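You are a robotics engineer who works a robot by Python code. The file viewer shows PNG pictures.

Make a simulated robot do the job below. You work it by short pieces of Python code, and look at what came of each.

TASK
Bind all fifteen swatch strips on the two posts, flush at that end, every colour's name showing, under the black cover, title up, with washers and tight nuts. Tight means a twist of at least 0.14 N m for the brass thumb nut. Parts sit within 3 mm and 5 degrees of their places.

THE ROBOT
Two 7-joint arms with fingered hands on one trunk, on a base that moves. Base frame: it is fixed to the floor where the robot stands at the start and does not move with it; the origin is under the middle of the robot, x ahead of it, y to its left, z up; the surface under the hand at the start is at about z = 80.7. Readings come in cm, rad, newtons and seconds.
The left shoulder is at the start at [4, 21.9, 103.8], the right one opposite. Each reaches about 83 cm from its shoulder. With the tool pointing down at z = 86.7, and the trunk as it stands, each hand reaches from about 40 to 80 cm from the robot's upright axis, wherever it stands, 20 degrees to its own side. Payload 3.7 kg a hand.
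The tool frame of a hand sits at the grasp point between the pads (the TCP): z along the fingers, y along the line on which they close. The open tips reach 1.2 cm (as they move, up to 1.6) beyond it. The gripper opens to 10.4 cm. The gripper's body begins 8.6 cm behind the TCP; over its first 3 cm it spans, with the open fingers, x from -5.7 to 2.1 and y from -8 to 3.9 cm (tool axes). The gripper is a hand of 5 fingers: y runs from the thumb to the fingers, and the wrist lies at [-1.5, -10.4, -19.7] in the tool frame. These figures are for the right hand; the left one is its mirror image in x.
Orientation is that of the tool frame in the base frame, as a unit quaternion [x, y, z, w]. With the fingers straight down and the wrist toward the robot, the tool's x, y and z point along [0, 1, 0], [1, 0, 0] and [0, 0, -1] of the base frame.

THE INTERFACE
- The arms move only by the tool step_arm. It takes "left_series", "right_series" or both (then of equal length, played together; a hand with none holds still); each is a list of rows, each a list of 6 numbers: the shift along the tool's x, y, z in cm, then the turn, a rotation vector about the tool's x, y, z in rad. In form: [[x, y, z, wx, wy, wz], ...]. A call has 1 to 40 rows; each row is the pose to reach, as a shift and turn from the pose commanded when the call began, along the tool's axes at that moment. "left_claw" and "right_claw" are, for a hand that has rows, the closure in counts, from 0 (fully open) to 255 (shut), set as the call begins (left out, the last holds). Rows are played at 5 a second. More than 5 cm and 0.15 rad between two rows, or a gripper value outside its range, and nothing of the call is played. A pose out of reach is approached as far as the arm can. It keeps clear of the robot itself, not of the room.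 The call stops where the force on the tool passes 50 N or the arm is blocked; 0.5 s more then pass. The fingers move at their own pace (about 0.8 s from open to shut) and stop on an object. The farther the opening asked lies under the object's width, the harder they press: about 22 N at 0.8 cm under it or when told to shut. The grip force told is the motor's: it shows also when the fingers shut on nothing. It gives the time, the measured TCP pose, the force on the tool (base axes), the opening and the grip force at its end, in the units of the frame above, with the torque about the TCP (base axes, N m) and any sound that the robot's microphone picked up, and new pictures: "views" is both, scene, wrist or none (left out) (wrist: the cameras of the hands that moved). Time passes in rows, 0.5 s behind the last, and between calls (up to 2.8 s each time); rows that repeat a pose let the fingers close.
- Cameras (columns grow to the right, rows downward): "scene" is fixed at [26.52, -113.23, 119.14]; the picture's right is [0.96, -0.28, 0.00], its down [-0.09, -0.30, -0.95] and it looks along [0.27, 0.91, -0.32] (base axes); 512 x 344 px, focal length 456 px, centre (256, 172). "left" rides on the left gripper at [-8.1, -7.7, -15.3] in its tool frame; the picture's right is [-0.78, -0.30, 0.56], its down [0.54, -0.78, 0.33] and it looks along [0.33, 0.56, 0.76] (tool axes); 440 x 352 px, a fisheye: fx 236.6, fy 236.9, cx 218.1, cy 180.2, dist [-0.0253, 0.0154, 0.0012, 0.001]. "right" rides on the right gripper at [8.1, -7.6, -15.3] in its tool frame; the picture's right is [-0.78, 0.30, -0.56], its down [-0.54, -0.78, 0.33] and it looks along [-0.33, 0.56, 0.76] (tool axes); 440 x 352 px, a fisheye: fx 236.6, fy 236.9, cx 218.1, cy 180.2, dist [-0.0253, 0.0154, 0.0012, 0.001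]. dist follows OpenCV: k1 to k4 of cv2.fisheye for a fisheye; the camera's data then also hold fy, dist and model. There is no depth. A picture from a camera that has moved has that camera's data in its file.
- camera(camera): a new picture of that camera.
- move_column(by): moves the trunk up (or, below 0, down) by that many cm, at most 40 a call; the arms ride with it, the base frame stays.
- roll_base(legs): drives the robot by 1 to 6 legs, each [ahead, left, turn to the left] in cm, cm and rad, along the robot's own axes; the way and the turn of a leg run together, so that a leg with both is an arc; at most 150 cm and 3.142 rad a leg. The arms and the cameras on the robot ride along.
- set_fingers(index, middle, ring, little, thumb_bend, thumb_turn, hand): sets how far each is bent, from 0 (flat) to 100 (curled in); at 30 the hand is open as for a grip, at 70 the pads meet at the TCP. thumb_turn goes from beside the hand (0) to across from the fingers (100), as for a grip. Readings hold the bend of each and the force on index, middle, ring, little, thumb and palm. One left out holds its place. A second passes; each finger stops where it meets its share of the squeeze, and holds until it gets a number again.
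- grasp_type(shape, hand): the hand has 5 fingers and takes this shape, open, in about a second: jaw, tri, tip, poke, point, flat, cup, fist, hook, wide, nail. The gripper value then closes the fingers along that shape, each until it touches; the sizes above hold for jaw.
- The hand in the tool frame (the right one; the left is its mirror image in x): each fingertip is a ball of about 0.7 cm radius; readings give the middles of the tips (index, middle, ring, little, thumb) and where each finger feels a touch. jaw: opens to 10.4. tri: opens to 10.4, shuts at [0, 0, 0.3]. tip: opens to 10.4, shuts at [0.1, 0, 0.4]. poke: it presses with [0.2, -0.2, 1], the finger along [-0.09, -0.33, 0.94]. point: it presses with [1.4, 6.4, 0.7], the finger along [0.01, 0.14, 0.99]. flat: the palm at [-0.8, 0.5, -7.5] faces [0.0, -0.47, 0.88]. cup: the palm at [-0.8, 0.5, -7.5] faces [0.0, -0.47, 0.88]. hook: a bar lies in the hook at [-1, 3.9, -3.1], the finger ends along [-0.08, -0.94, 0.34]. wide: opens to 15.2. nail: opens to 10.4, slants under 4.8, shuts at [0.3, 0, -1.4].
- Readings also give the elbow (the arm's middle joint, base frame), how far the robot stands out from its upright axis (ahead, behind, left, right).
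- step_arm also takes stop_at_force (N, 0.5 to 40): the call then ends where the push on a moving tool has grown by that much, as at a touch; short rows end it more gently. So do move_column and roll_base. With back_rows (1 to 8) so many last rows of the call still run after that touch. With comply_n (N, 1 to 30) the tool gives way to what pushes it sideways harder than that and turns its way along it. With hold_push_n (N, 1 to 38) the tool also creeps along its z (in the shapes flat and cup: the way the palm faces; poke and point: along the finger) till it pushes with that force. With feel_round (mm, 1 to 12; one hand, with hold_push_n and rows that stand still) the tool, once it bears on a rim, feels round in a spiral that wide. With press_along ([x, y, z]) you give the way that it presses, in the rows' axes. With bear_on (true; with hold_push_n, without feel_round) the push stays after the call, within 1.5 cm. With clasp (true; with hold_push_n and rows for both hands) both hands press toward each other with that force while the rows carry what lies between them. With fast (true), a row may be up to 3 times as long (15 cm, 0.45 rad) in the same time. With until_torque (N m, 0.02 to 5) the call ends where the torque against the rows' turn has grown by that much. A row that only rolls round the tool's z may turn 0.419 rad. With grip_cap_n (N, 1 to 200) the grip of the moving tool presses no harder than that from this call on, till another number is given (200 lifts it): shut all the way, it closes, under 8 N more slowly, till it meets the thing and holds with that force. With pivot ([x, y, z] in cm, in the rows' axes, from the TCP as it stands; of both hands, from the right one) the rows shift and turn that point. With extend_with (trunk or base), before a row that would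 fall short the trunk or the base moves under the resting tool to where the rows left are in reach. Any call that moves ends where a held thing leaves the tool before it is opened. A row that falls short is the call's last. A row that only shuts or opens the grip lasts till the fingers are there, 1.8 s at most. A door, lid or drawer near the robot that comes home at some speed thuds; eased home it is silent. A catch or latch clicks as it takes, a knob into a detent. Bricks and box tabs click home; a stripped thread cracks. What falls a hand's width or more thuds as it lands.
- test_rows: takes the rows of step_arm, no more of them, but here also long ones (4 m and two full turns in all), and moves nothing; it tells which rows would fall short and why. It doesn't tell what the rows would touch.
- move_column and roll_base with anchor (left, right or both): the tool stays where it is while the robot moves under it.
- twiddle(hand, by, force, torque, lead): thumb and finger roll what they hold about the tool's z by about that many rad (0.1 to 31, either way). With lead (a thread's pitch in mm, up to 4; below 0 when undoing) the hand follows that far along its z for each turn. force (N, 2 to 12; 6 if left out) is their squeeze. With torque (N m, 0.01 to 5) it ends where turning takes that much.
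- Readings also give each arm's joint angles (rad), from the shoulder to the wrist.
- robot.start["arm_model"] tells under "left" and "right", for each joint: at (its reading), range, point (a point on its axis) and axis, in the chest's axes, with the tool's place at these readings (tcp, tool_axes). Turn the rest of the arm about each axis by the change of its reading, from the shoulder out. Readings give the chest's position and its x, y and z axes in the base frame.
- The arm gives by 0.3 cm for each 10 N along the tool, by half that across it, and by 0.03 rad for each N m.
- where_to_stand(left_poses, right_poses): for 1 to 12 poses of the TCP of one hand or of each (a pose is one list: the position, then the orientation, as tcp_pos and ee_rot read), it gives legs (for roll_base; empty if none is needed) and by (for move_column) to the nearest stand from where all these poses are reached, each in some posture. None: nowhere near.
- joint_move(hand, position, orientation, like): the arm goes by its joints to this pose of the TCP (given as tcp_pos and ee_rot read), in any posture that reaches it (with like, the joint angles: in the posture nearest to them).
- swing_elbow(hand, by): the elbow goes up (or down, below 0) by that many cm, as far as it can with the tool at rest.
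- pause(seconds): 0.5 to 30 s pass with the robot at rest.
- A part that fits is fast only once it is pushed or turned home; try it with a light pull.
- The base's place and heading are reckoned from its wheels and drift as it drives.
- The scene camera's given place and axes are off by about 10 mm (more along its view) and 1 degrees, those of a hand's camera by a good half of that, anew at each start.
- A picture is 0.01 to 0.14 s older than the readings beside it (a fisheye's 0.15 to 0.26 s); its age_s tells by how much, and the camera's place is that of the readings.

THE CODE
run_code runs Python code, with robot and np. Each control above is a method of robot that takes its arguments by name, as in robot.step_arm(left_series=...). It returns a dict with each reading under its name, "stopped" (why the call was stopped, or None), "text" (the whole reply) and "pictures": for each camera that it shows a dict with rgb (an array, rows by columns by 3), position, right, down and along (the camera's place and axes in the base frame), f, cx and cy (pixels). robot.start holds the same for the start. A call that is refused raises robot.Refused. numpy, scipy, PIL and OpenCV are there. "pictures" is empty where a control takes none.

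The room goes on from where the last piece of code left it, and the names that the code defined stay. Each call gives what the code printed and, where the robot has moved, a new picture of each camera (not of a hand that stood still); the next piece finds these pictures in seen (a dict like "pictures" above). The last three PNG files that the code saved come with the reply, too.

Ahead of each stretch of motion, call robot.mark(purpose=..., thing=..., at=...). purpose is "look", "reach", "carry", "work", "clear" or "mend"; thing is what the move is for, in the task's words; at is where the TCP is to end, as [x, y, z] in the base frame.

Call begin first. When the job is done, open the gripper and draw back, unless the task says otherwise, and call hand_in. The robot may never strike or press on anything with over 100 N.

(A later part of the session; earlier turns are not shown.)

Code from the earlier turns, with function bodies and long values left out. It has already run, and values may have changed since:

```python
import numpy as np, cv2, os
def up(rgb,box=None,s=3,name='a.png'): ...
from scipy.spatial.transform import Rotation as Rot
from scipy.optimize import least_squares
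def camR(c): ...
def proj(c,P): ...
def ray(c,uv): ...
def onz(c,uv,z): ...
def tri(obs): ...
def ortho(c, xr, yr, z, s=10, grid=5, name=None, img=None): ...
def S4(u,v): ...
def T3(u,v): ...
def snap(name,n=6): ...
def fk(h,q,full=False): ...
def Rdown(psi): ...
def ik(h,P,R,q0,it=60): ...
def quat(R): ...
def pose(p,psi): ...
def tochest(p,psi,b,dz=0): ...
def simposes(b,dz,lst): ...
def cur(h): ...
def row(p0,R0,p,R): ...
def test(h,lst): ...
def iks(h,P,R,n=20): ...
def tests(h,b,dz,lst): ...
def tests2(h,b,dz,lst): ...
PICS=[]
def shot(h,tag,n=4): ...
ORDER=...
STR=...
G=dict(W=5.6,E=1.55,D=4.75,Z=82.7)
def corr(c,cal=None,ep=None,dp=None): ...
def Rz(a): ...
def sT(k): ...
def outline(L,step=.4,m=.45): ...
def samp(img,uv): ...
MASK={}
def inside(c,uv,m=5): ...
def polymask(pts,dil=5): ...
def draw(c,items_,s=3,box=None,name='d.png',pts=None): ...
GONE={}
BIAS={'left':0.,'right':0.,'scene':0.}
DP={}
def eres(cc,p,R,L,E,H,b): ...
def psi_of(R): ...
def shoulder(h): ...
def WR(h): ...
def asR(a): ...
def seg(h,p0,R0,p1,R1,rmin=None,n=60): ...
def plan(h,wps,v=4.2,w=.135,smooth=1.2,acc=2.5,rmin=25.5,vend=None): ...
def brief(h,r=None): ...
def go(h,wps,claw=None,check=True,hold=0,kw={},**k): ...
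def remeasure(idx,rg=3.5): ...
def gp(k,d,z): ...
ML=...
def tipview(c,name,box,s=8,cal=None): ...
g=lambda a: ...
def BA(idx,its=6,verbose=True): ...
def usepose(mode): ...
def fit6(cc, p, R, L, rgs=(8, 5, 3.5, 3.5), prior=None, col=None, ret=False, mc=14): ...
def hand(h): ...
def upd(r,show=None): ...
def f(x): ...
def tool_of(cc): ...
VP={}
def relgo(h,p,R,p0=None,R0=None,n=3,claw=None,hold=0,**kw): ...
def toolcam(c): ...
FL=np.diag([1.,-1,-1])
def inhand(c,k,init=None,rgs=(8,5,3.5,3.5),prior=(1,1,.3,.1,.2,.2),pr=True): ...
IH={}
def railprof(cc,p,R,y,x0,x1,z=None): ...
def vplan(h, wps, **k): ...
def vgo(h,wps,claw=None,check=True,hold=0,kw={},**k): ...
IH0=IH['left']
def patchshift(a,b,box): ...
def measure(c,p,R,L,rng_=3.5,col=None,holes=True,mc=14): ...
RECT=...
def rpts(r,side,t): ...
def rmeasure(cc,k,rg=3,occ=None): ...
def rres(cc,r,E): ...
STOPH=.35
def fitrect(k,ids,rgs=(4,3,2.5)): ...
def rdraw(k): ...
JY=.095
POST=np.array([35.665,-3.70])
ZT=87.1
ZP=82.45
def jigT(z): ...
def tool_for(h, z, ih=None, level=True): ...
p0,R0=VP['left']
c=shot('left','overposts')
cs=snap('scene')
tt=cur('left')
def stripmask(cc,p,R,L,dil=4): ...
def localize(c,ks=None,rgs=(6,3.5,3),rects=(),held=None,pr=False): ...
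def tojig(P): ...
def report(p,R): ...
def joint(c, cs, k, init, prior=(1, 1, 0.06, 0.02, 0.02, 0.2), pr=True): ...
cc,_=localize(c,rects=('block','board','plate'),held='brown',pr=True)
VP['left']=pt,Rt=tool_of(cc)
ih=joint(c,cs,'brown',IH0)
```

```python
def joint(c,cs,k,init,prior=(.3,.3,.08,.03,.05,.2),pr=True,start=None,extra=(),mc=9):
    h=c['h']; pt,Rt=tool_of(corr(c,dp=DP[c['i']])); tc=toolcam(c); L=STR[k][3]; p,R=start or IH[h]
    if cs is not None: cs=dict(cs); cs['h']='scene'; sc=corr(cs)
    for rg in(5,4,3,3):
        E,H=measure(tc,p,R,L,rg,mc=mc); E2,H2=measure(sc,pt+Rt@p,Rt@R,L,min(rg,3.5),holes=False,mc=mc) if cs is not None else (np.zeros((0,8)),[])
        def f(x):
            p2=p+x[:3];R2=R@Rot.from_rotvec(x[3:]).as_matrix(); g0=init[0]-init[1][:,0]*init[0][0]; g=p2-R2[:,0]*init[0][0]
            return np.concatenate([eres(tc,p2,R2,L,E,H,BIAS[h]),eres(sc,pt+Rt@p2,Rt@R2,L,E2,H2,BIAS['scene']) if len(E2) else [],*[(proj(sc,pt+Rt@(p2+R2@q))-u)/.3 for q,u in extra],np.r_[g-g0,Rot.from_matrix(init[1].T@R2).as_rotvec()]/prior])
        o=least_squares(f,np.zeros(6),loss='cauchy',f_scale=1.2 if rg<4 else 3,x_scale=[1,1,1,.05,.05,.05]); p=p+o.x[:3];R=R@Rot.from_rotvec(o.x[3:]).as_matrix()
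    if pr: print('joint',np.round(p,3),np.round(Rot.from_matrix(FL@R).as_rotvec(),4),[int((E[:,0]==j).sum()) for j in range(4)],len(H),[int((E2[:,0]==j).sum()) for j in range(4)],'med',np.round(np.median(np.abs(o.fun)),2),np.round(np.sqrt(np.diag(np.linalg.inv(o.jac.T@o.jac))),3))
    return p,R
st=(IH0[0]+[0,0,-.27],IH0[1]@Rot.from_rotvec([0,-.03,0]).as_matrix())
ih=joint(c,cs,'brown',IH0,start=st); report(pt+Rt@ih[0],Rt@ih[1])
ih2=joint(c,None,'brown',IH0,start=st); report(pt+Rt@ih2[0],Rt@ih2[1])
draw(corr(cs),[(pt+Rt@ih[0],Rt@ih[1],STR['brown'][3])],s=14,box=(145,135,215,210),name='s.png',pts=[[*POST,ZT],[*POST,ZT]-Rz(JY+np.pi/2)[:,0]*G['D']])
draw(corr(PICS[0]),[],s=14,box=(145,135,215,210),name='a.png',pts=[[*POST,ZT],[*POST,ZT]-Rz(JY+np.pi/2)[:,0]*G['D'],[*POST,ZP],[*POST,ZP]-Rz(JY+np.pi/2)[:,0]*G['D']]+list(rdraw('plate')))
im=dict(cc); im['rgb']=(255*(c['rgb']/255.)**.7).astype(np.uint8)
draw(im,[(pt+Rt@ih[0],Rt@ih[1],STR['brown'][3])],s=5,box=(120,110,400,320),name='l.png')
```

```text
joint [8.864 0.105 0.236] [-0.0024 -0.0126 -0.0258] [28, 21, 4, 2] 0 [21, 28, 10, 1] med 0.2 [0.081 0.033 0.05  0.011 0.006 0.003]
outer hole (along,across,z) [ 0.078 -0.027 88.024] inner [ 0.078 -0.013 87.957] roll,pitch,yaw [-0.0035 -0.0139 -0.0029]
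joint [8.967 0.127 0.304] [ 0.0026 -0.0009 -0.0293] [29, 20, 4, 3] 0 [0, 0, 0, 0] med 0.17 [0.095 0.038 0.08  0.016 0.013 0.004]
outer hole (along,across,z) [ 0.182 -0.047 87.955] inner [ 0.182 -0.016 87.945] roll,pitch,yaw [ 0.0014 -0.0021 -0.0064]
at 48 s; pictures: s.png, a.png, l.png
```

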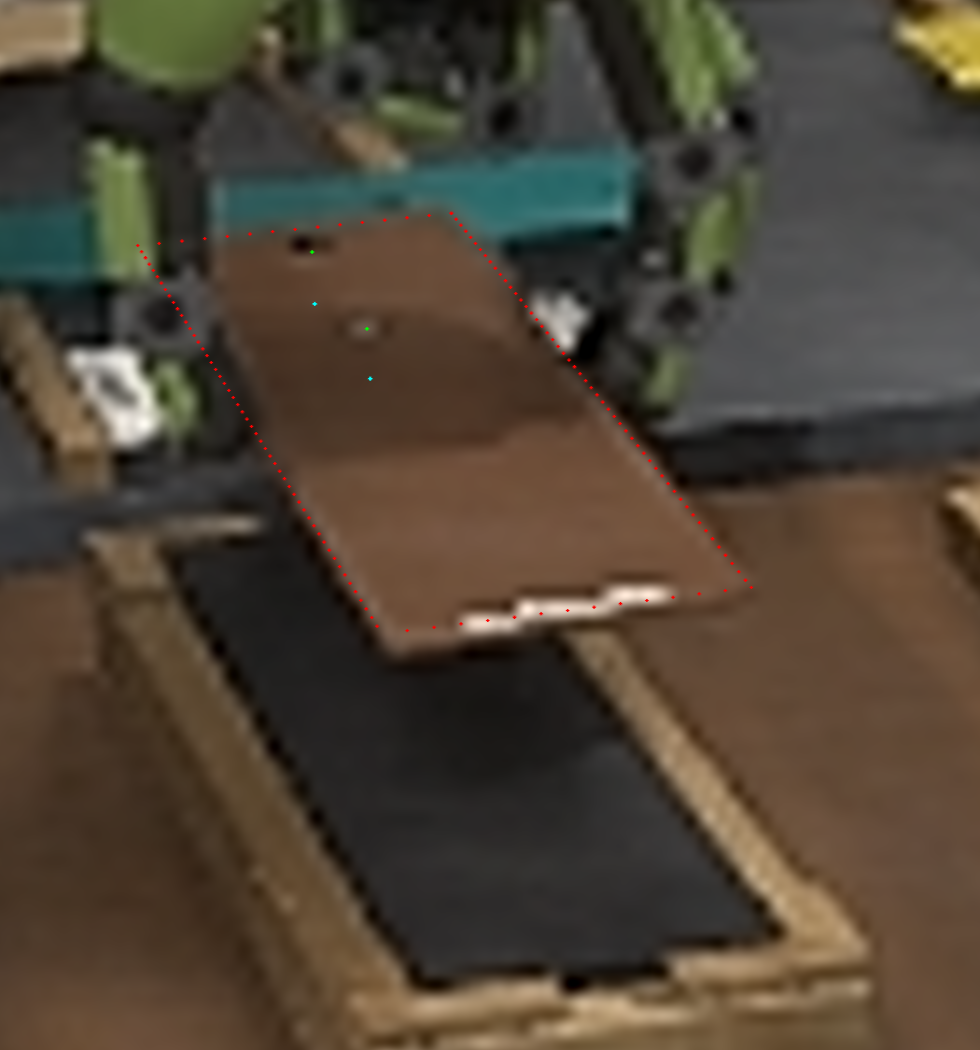

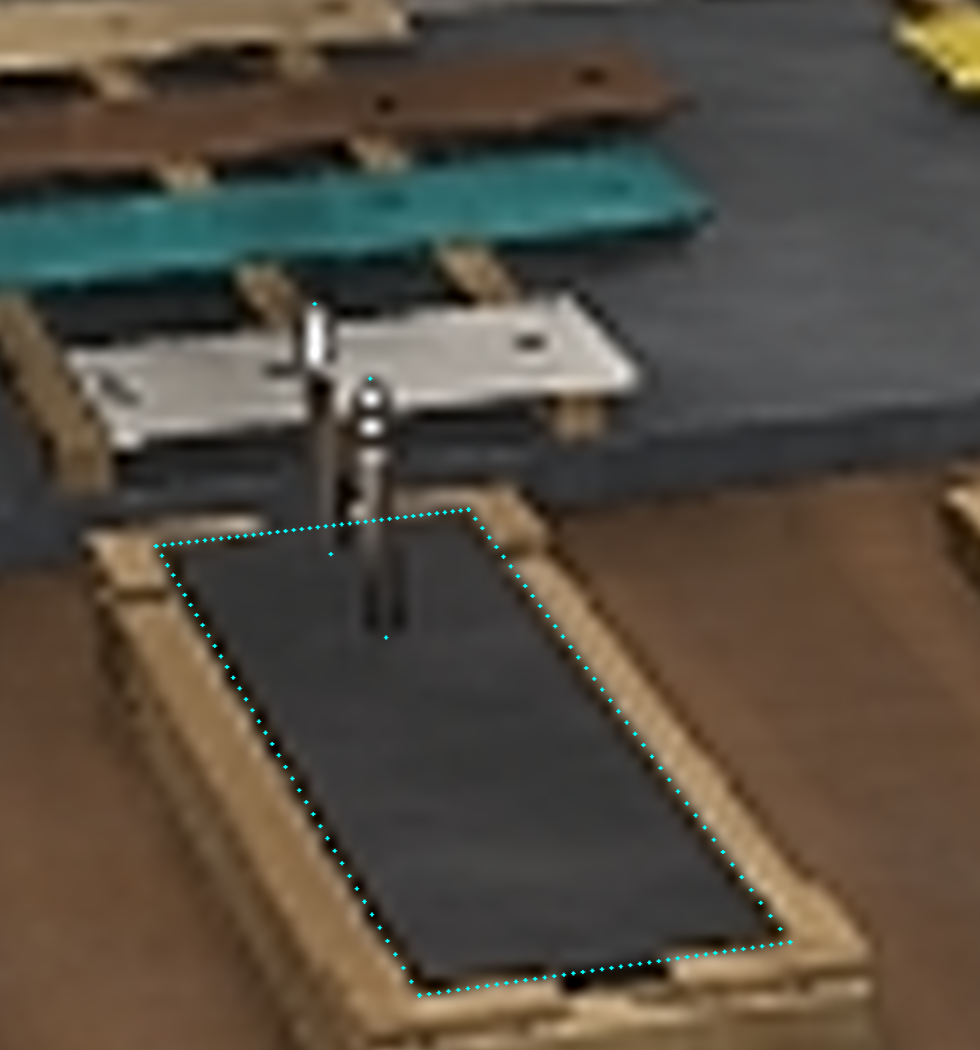

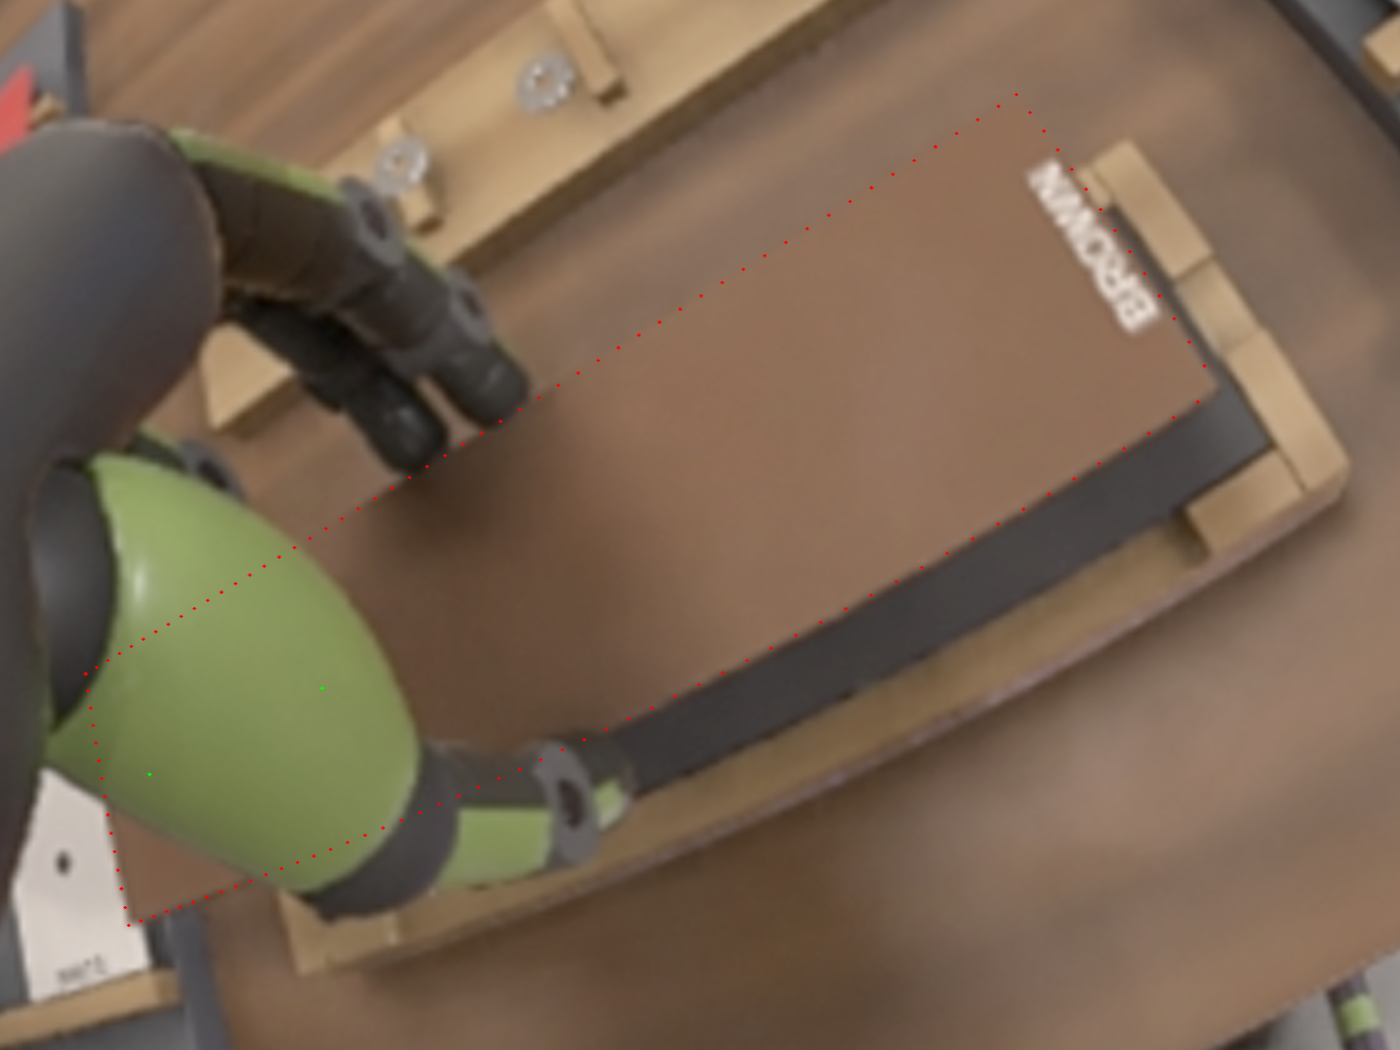

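```python
IH['left']=ih
tp,tR=tool_for('left',86.3,level=False); tp=tp+Rz(JY+np.pi/2)@[.02,0,0]; print(tp-pt)
vgo('left',[((tp[0],tp[1],pt[2]-.4),tR),(tp,tR)],v=.5,smooth=.1,acc=1.5,hold=2,check=False); hand('left')
c=shot('left','ontips'); c['mask']=ML['grip']; cs=snap('scene'); cs['h']='scene'
print(patchshift(PICS[-2],PICS[-1],(322,140,348,172)))
cc,_=localize(c,rects=('block','board','plate'),held='brown',pr=True); VP['left']=pt,Rt=tool_of(cc); print(pt,psi_of(Rt),Rt[:,2])
ih=joint(c,cs,'brown',IH0,prior=(.03,.3,.08,.03,.05,.2)); report(pt+Rt@ih[0],Rt@ih[1])
draw(corr(cs),[(pt+Rt@ih[0],Rt@ih[1],STR['brown'][3])],s=14,box=(145,135,215,210),name='s.png')
```

```text
[ 0.00482562 -0.05673471 -1.71274927]
left t 49.4 p [ 36.78 -12.59  86.72] psi 0.1175 tilt [ 0.    -0.003] F [-0.4, 0.0, 0.2] gap 5.22 grip 4.1 q [ 1.88  0.07 -1.68  2.24  1.27 -1.73  2.27] chest z 103.77
{'tcp_pos': [36.78, -12.59, 86.72], 'force': [-0.4, 0.0, 0.2], 'finger_gap': 5.22, 'grasp_force': 4.1, 'bend': [50.0, 50.0, 100.0, 100.0, 50.0, 100.0], 'finger forces': [2.3, 1.0, 0.1, 0.0, 3.1, 0.0], 'fingertips': [[-0.9, 3.12, 0.38], [0.91, 3.27, 0.38], [2.44, -0.58, -6.18], [3.68, -0.62, -6.69], [0.02, -3.47, 0.28]], 'touch': [[-0.9, 2.76, 0.41], [0.93, 2.71, 0.42], None, None, [0.0, -2.87, 0.51]]}
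(array([0.123, 0.105], dtype=float32), 0.858)
loc [ 0.41   0.175  0.009 -0.003  0.015 -0.008] {'grey': (71, 0.17), 'blue': (43, 0.39), 'white': (11, 1.45)} {'block': [(34, -0.4), (4, -0.2), (13, 0.4)], 'board': [(42, 0.2), (33, 1.2), (16, -1.1)], 'plate': [(1, 0.2), (8, -1.2)]} [0.018 0.019 0.022 0.001 0.001 0.001]
[ 36.94255125 -12.46943105  86.58513848] 0.11023583158214385 [-0.01257927 -0.00226002 -0.99991832]
joint [8.647 0.047 0.067] [-0.0011 -0.0825 -0.0076] [31, 4, 4, 3] 0 [27, 17, 5, 1] med 0.57 [0.043 0.031 0.055 0.017 0.008 0.003]
outer hole (along,across,z) [-0.204 -0.354 86.51 ] inner [-0.188 -0.386 86.121] roll,pitch,yaw [ 0.0123 -0.0815  0.0071]
at 49 s; pictures: scene, left, s.png
```

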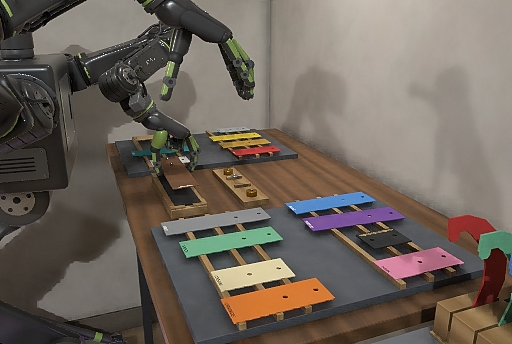

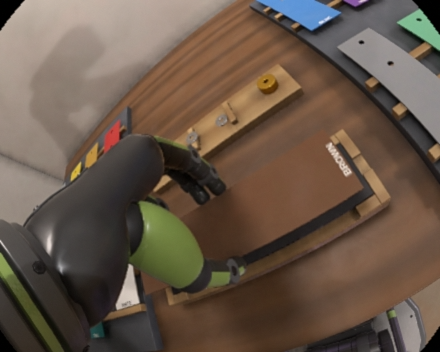

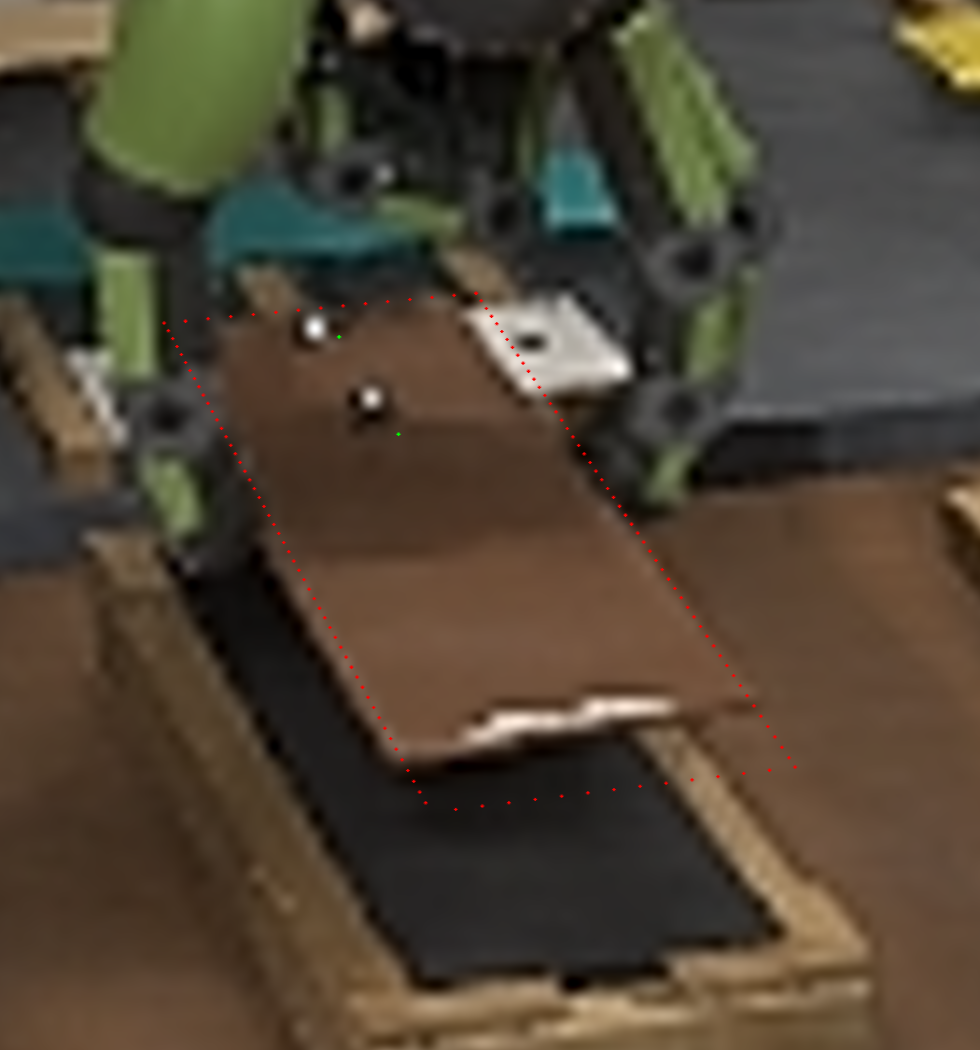

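```python
VP['left']=(tp,tR)
tp2=tp.copy(); tp2[2]=83.35
vgo('left',[(tp2,tR)],v=.6,acc=1.5,hold=2,check=False,kw=dict(stop_at_force=2.5)); hand('left')
c=shot('left','downposts'); c['mask']=ML['grip']; cs=snap('scene'); cs['h']='scene'
print(patchshift(PICS[-2],PICS[-1],(324,142,346,170)))
pt,Rt=VP['left']; ih=IH['left']
draw(corr(cs),[(pt+Rt@ih[0],Rt@ih[1],STR['brown'][3])],s=14,box=(145,140,215,215),name='s.png')
up(c['rgb'],None,3,'l.png')
```

```text
STOPPED: stopped in row 8 (left hand): the force on the tool changed by as much as was asked; the commanded pose now lies on the row's line, as far along as the tool got
left t 51.7 p [ 36.77 -12.71  83.68] psi 0.1175 tilt [-0.001 -0.001] F [2.5, -0.2, 1.4] gap 4.55 grip 1.7 q [ 1.83  0.05 -1.75  2.24  1.19 -1.71  2.31] chest z 103.77
{'tcp_pos': [36.77, -12.71, 83.68], 'force': [2.5, -0.2, 1.4], 'finger_gap': 4.55, 'grasp_force': 1.7, 'bend': [52.0, 52.0, 99.0, 100.0, 52.0, 100.0], 'finger forces': [1.9, 0.6, 0.1, 0.1, 1.8, 0.0], 'fingertips': [[-0.83, 2.99, 0.4], [0.82, 3.09, 0.33], [2.53, -0.61, -6.13], [3.79, -0.74, -6.58], [0.08, -2.95, 0.26]], 'touch': [[-0.86, 2.36, 0.53], [0.82, 2.46, 0.5], None, None, [-0.01, -2.86, 0.98]]}
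(array([2.604, 4.069], dtype=float32), 0.949)
at 52 s; pictures: scene, left, s.png, l.png
```

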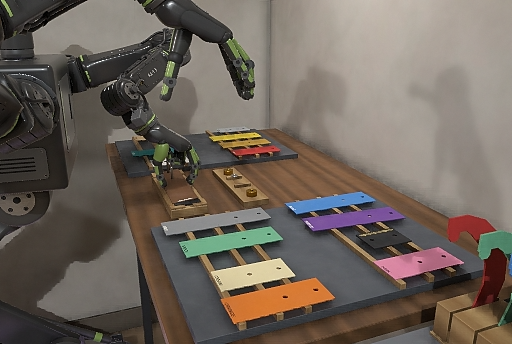

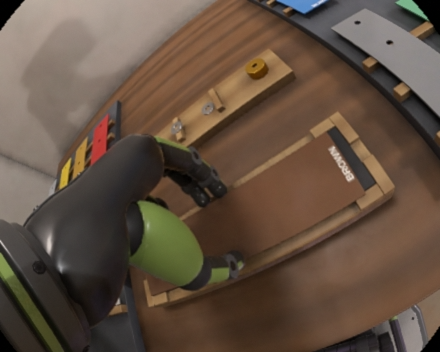

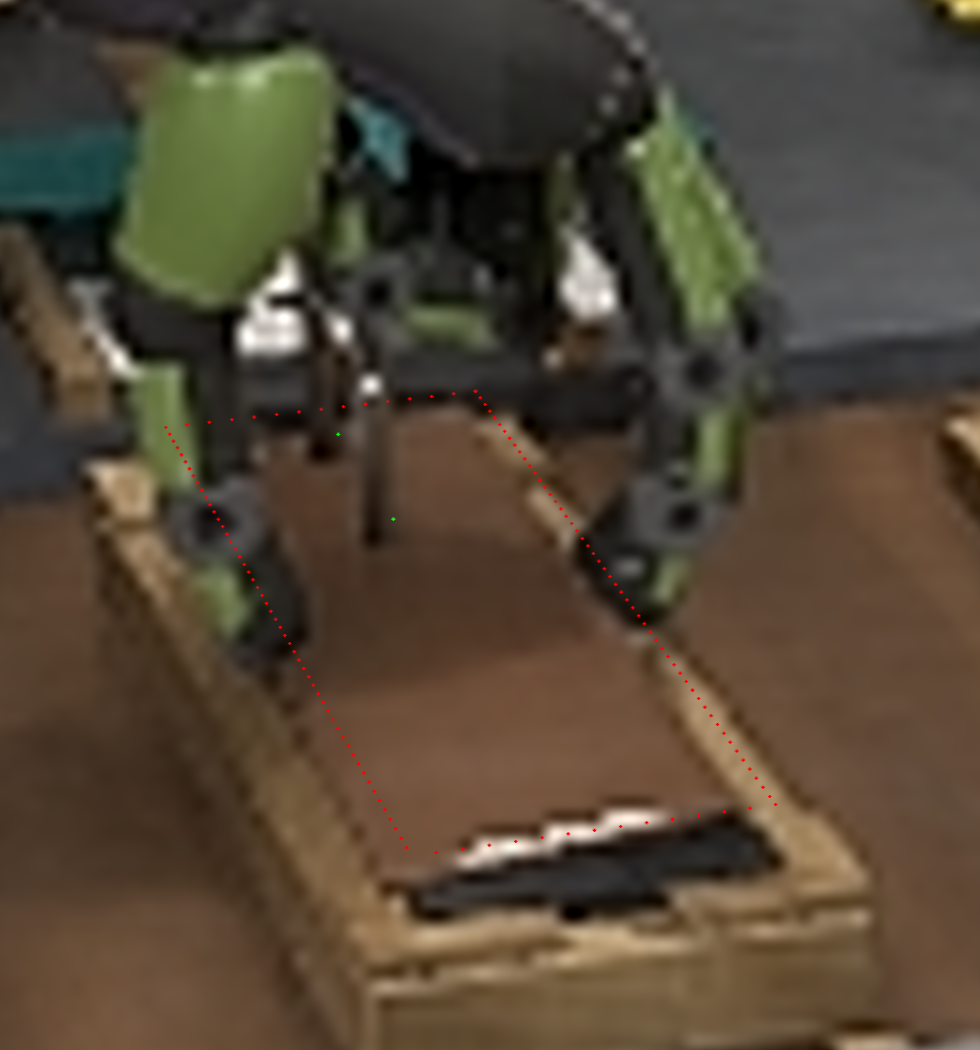

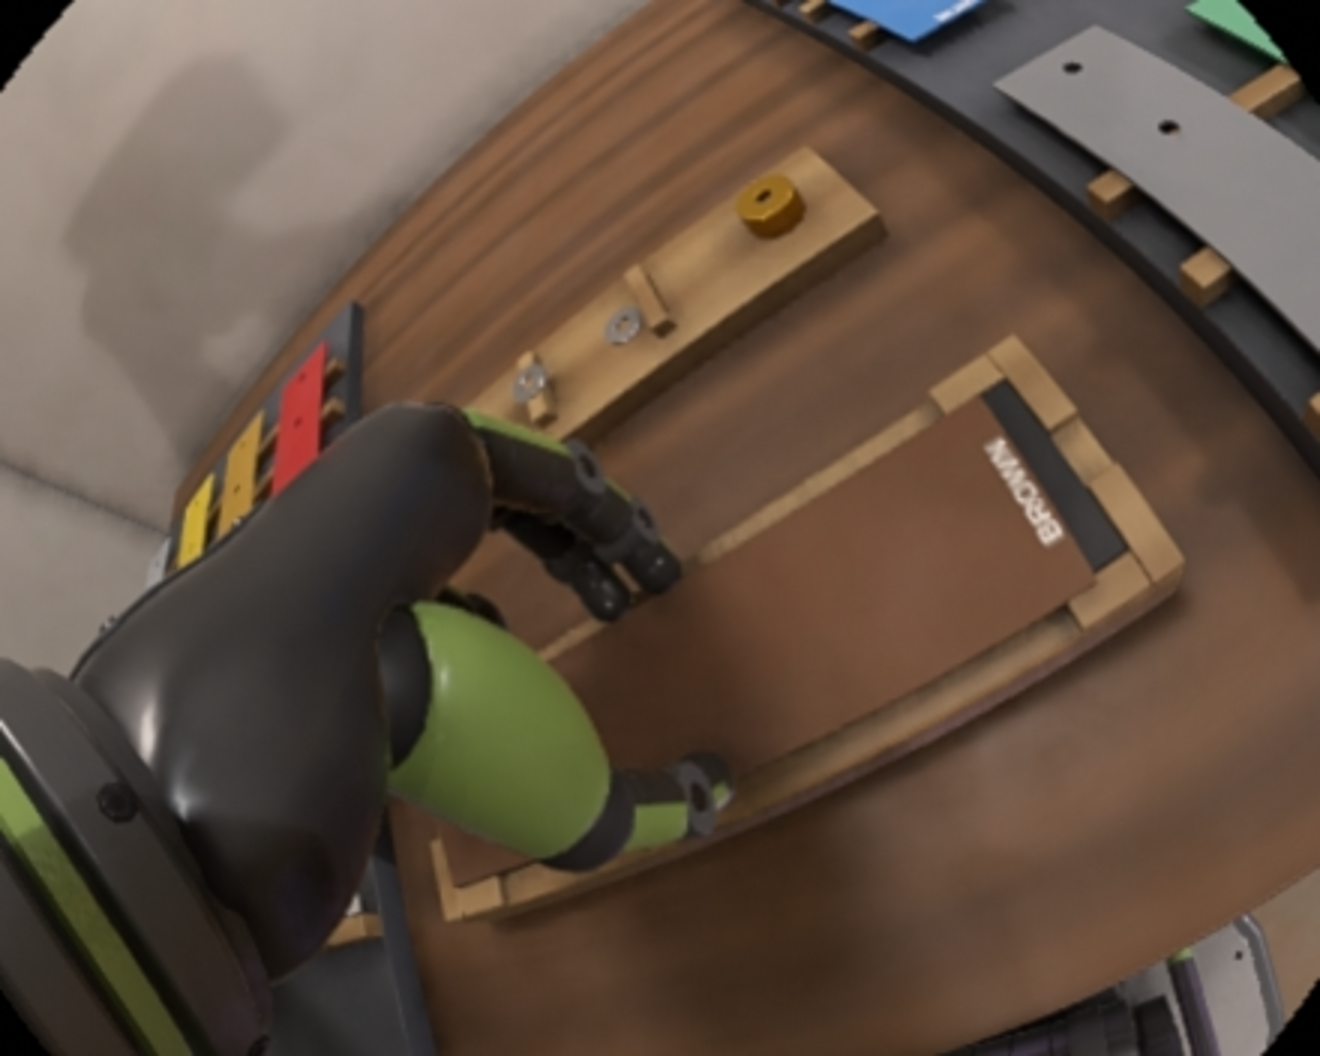

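```python
robot.mark(purpose='clear',thing='brown swatch strip',at=[36.7,-12.6,83.7])
r=upd(robot.step_arm(left_series=[[0,0,-.05,0,0,0]]*3,left_claw=85)); hand('left')
c=shot('left','released'); c['mask']=ML['pre']|ML['grip']; cs=snap('scene'); cs['h']='scene'
P2=np.array([*POST,0])-Rz(JY+np.pi/2)[:,0]*G['D']
postpts=[[*POST,z] for z in np.linspace(ZP,ZT,6)]+[[*P2[:2],z] for z in np.linspace(ZP,ZT,6)]
draw(corr(cs),[(*jigT(ZP+.1),STR['brown'][3])],s=14,box=(145,140,215,215),name='s.png',pts=postpts)
up(c['rgb'],None,3,'l.png')
```

```text
{'tcp_pos': [36.74, -12.69, 83.65], 'force': [0.3, -0.4, -0.8], 'finger_gap': 7.04, 'grasp_force': 0.1, 'bend': [43.0, 43.0, 95.0, 96.0, 43.0, 99.0], 'finger forces': [0.1, 0.0, 0.0, 0.0, 0.0, 0.1], 'fingertips': [[-0.94, 4.12, 0.38], [0.9, 4.26, 0.39], [2.44, -0.64, -5.58], [3.81, -0.79, -6.22], [0.01, -4.3, 0.29]]}
at 53 s; pictures: scene, left, s.png, l.png
```

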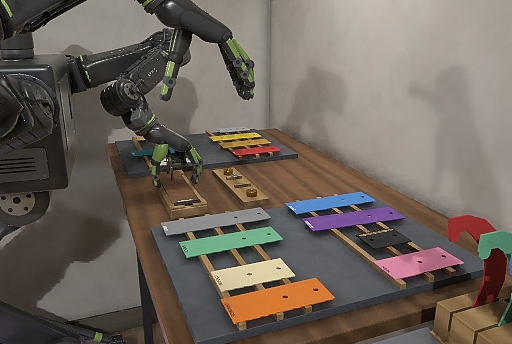

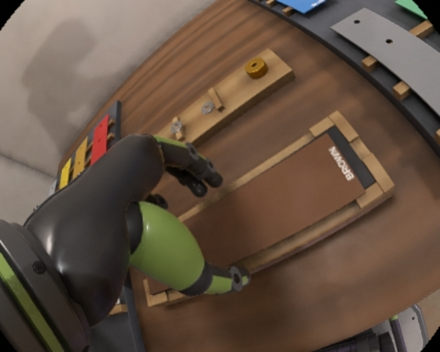

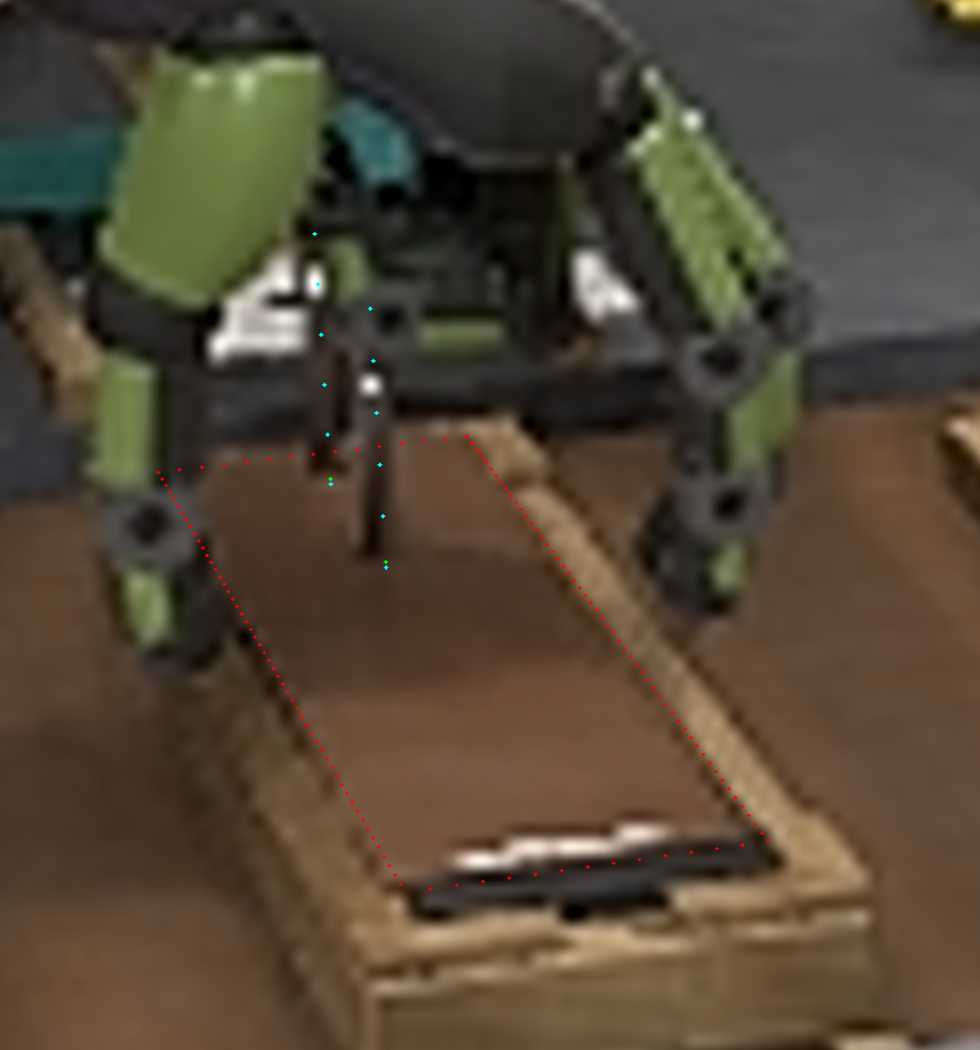

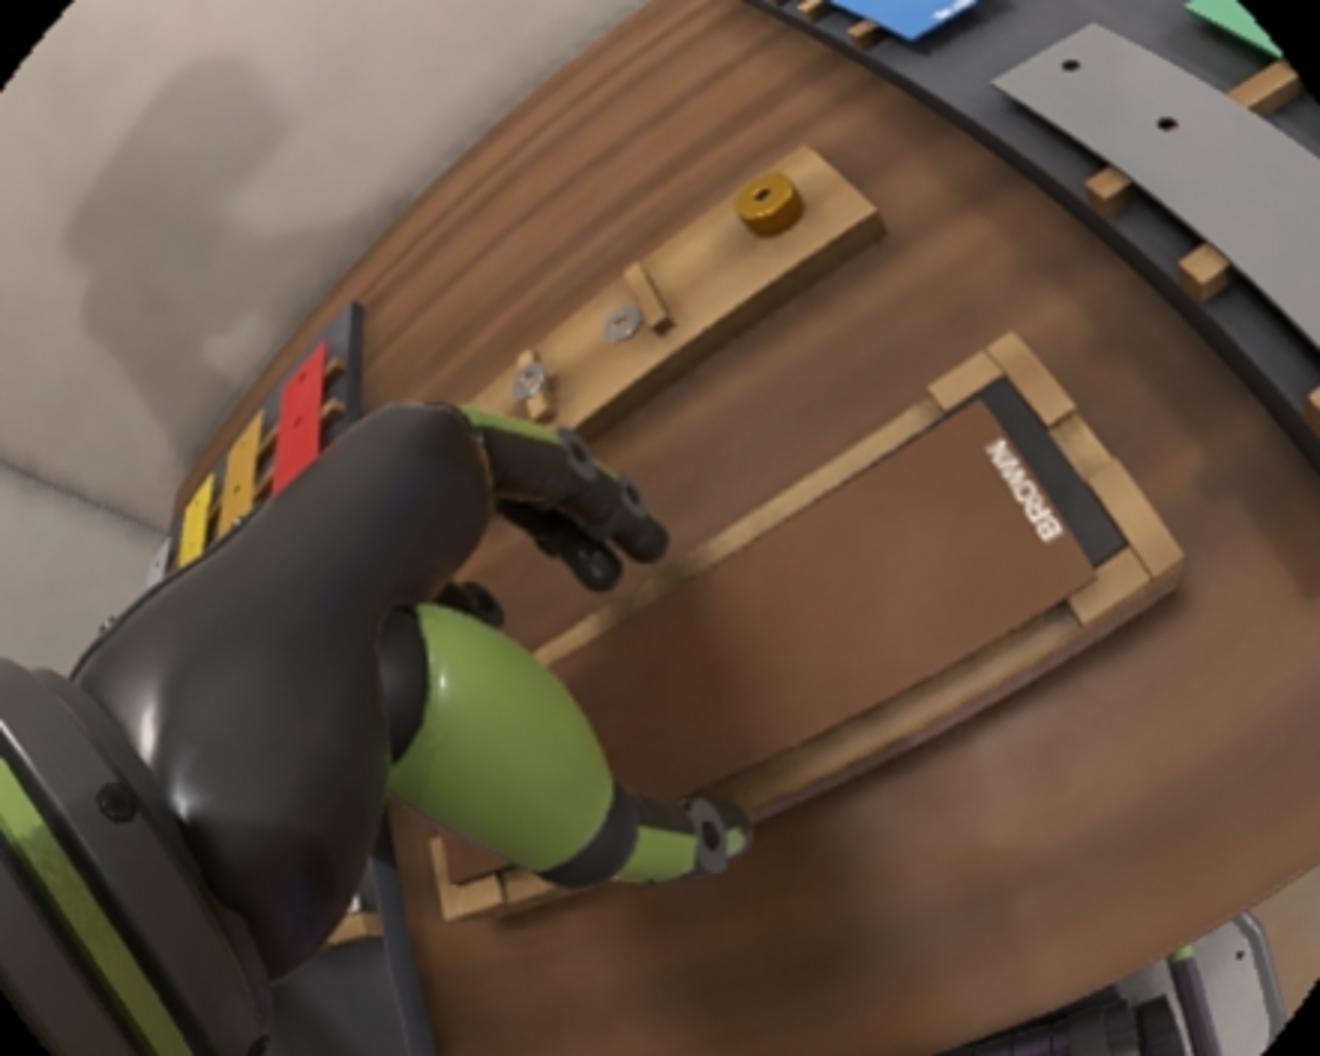

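```python
def rob(r,c=1.0): return np.sign(r)*c*np.sqrt(np.log1p((r/c)**2))
def rmeasure(cc,k,rg=3,occ=None):
    r=RECT[k]; m=3.4 if k=='block' else .6; rail=k.startswith('rail')
    ty=np.arange(-r[4]+m,r[4]-m+.01,.4); tx=np.arange(-r[3]+.6,r[3]-.59,.3) if not rail else np.array([-.12,.12])
    if k=='block': tx=tx[np.abs(tx)>1.25]
    side=np.r_[np.zeros(len(ty)),np.ones(len(ty)),np.full(len(tx),2),np.full(len(tx),3)]; t=np.r_[ty,ty,tx,tx]
    P=rpts(r,side,t); N=np.array([[1,0,0],[-1,0,0],[0,1,0],[0,-1,0]],float)[side.astype(int)]@Rz(r[2]).T
    dz=np.where((side>=2)&(k=='block'),STOPH,0.); face=((cc['position']-P)*N).sum(1)>0
    P[:,2]+=dz; T=np.cross([0,0,1],N); uv=proj(cc,P); tt=proj(cc,P+.05*T)-uv; n=np.stack([tt[:,1],-tt[:,0]],1); n/=np.linalg.norm(n,axis=1,keepdims=True); n*=np.sign(((proj(cc,P+.05*N)-uv)*n).sum(1))[:,None]
    ok=inside(cc,uv)&((P-cc['position'])@cc['along']>2)
    fw=((proj(cc,P-[0,0,1. if rail else 1.2])-uv)*n).sum(1)   # apparent width of the side face
    if k=='plate': ok&=~face
    elif rail: ok&=(fw<.3)
    else: ok&=(fw<.3)|(fw>4)
    if cc['h']!='scene': ok&=np.linalg.norm(P-cc['position'],axis=1)<(45 if rail else 55)
    if occ is not None: ok&=~occ[np.clip(uv[:,1],0,occ.shape[0]-1).astype(int),np.clip(uv[:,0],0,occ.shape[1]-1).astype(int)]
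    s=np.arange(-rg-1,rg+1.01,.25); E=[]; wv=np.array([.4,.5,.1])*(-1 if k=='plate' else 1)
    for i in np.where(ok)[0]:
        f=samp(cc['rgb'],uv[i]+np.outer(s,n[i]))@wv; g=f[:-8]-f[8:]; j=g.argmax()
        if j<2 or j>len(g)-3 or g[j]<9: continue
        w=np.clip(g-.6*g[j],0,None)*(np.abs(np.arange(len(g))-j)<7); e=(w*s[4:-4]).sum()/w.sum()
        E.append((side[i],t[i],dz[i],*(uv[i]+e*n[i]),*n[i],min(1,g[j]/25)))
    return np.array(E).reshape(-1,8)
def rres(cc,r,E):
    P=rpts(r,E[:,0],E[:,1]); P[:,2]+=np.where(E[:,2]>0,STOPH,0); return (((proj(cc,P)-E[:,3:5])*E[:,5:7]).sum(1)+BIAS[cc['h']])*E[:,7]/.5
def occmask(cc,i):
    m=np.zeros(cc['rgb'].shape[:2],bool)
    for k in ORDER:
        p,R=sT(k)
        if (i<GONE.get(k,1e9) or (k=='brown' and i<28)) and (p-cc['position'])@cc['along']>3 and (p-R[:,0]*STR[k][3]-cc['position'])@cc['along']>3: m|=stripmask(cc,p,R,STR[k][3],3 if i<GONE.get(k,1e9) else 22)
    return m
ex=np.array([np.cos(.095),np.sin(.095)]); ey=np.array([-ex[1],ex[0]])
for nm,c0 in [('Ln',(39.58,21.7)),('Lf',(39.58,21.7)+24.9*ex),('Rn',(46.2,-47.4)),('Rf',(46.2,-47.4)+24.9*ex)]:
    for j,d in enumerate([-9.25,-4.15,0]): RECT['rail%s%d'%(nm,j+1)]=[*(np.array(c0)+d*ex),.095,.5,17.7,82.52]
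RAILS=[k for k in RECT if k.startswith('rail')]
def fitrect(k,ids,rgs=(4,3,2.5),sig=None):
    for rg in rgs:
        cs={i:corr(PICS[i],dp=DP.get(i)) for i in ids}; Ms={}
        for i in ids:
            oc=PICS[i].get('occ')
            if k.startswith('rail'):
                if 'occ2' not in PICS[i]: PICS[i]['occ2']=occmask(cs[i],i)
                oc=PICS[i]['occ2'] if oc is None else oc|PICS[i]['occ2']
            Ms[i]=rmeasure(cs[i],k,rg,oc)
        r0=np.array(RECT[k]); s_=np.array(sig or [2]*6); o=least_squares(lambda r:np.concatenate([rob(rres(cs[i],r,Ms[i])) for i in ids if len(Ms[i])]+[(r-r0)/s_]),r0); RECT[k]=list(o.x)
    print(k,np.round(o.x,3),{i:(len(Ms[i]),round(float(np.median(np.abs(rres(cs[i],o.x,Ms[i])))),2)) for i in ids if len(Ms[i])})
for k in RAILS: fitrect(k,[1,2,3,4,6,7,8],sig=[1,1,.02,.02,.3,.02])
def gapx(k):
    # where the middle of the rail gap lies along strip k (finger side)
    col=('L' if STR[k][1]>0 else 'R')+('n' if STR[k][0]<57 else 'f'); p,R=sT(k); out=[]
    for j in(1,2,3):
        r=RECT['rail%s%d'%(col,j)]; nn=np.array([np.cos(r[2]),np.sin(r[2]),0]); q=p-3.6*R[:,1]
        out.append(float((np.array([r[0],r[1],0])-q)@nn/(R[:,0]@nn)))
    return out
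for k in ORDER[1:]: g=gapx(k); print(k,np.round(g,2),'gap2 mid',round((g[1]+g[2])/2,2),'com',round(1.5-STR[k][3]/2,2))
def gripx(k,h): g=gapx(k); return (g[1]+g[2])/2+(.08 if h=='left' else 0)
VP['left']=cur('left'); p0,R0=VP['left']; tg,ps=gp('teal',gripx('teal','left'),87)
robot.mark(purpose='reach',thing='teal swatch strip',at=[float(x) for x in tg])
vgo('left',[((p0[0],p0[1],91.5),R0),((tg[0],tg[1],90.5),ps),(tg,ps)],claw=85,smooth=.9,hold=1)
c=shot('left','hover teal'); c['mask']=ML['pre']|ML['grip']
draw(corr(c),[(*jigT(ZP+.1),STR['brown'][3])],name='l.png',pts=np.concatenate([rdraw(k) for k in RECT if 'R' not in k]))
```

```text
railLn1 [30.251 21.545  0.097  0.458 17.569 82.465] {1: (29, 0.29), 6: (31, 0.26), 7: (36, 0.2), 8: (38, 0.26)}
railLn2 [35.443 21.541  0.096  0.461 17.717 82.518] {6: (15, 0.14), 7: (44, 0.15), 8: (48, 0.16)}
railLn3 [39.573 21.94   0.093  0.5   17.718 82.514] {6: (15, 0.21), 7: (23, 0.1), 8: (22, 0.12)}
railLf1 [54.984 23.892  0.097  0.5   17.65  82.511] {6: (10, 0.22), 7: (16, 0.08), 8: (13, 0.17)}
railLf2 [60.183 23.662  0.096  0.5   17.7   82.518] {6: (7, 0.19), 7: (9, 0.16), 8: (6, 0.15)}
railLf3 [64.268 24.052  0.093  0.5   17.7   82.519] {7: (8, 0.09), 8: (3, 0.06)}
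railRn1 [ 36.907 -48.679   0.098   0.5    17.665  82.52 ] {2: (5, 0.17), 4: (17, 0.13)}
railRn2 [ 42.086 -48.161   0.098   0.5    17.667  82.52 ] {4: (16, 0.06)}
railRn3 [ 46.271 -47.779   0.098   0.5    17.666  82.52 ] {4: (7, 0.13)}
railRf1 [ 61.779 -45.915   0.095   0.5    17.7    82.52 ] {}
railRf2 [ 66.856 -45.432   0.095   0.5    17.7    82.52 ] {}
railRf3 [ 70.988 -45.038   0.095   0.5    17.7    82.52 ] {}
grey [-14.81  -9.61  -5.41] gap2 mid -7.51 com -8.71
purple [-14.13  -9.02  -4.86] gap2 mid -6.94 com -8.3
blue [-14.05  -8.95  -4.8 ] gap2 mid -6.88 com -7.91
teal [-13.32  -8.16  -4.03] gap2 mid -6.09 com -7.47
green [-13.09  -7.89  -3.69] gap2 mid -5.79 com -7.11
yellow [-12.78  -7.62  -3.51] gap2 mid -5.57 com -6.67
gold [-12.44  -7.29  -3.22] gap2 mid -5.26 com -6.2
orange [-12.26  -7.04  -2.85] gap2 mid -4.94 com -5.89
red [-11.63  -6.49  -2.45] gap2 mid -4.47 com -5.48
pink [-11.31  -6.21  -2.06] gap2 mid -4.13 com -5.1
tan [-10.78  -5.59  -1.41] gap2 mid -3.5 com -4.91
cream [-9.75 -4.54 -0.34] gap2 mid -2.44 com -4.32
silver [-12.63  -7.47  -3.33] gap2 mid -5.4 com -3.89
white [-8.97 -3.82  0.28] gap2 mid -1.77 com -3.46
cover [-8.58 -3.48  0.67] gap2 mid -1.4 com -3.25
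left t 57.4 p [38.09 18.34 87.11] psi -1.4788 tilt [-0.002 -0.006] F [0.8, 0.4, 0.1] gap 7.04 grip 0.1 q [ 1.62  1.48 -1.51  2.11  2.13 -1.24 -0.92] chest z 103.88
at 57 s; pictures: scene, left, l.png
```

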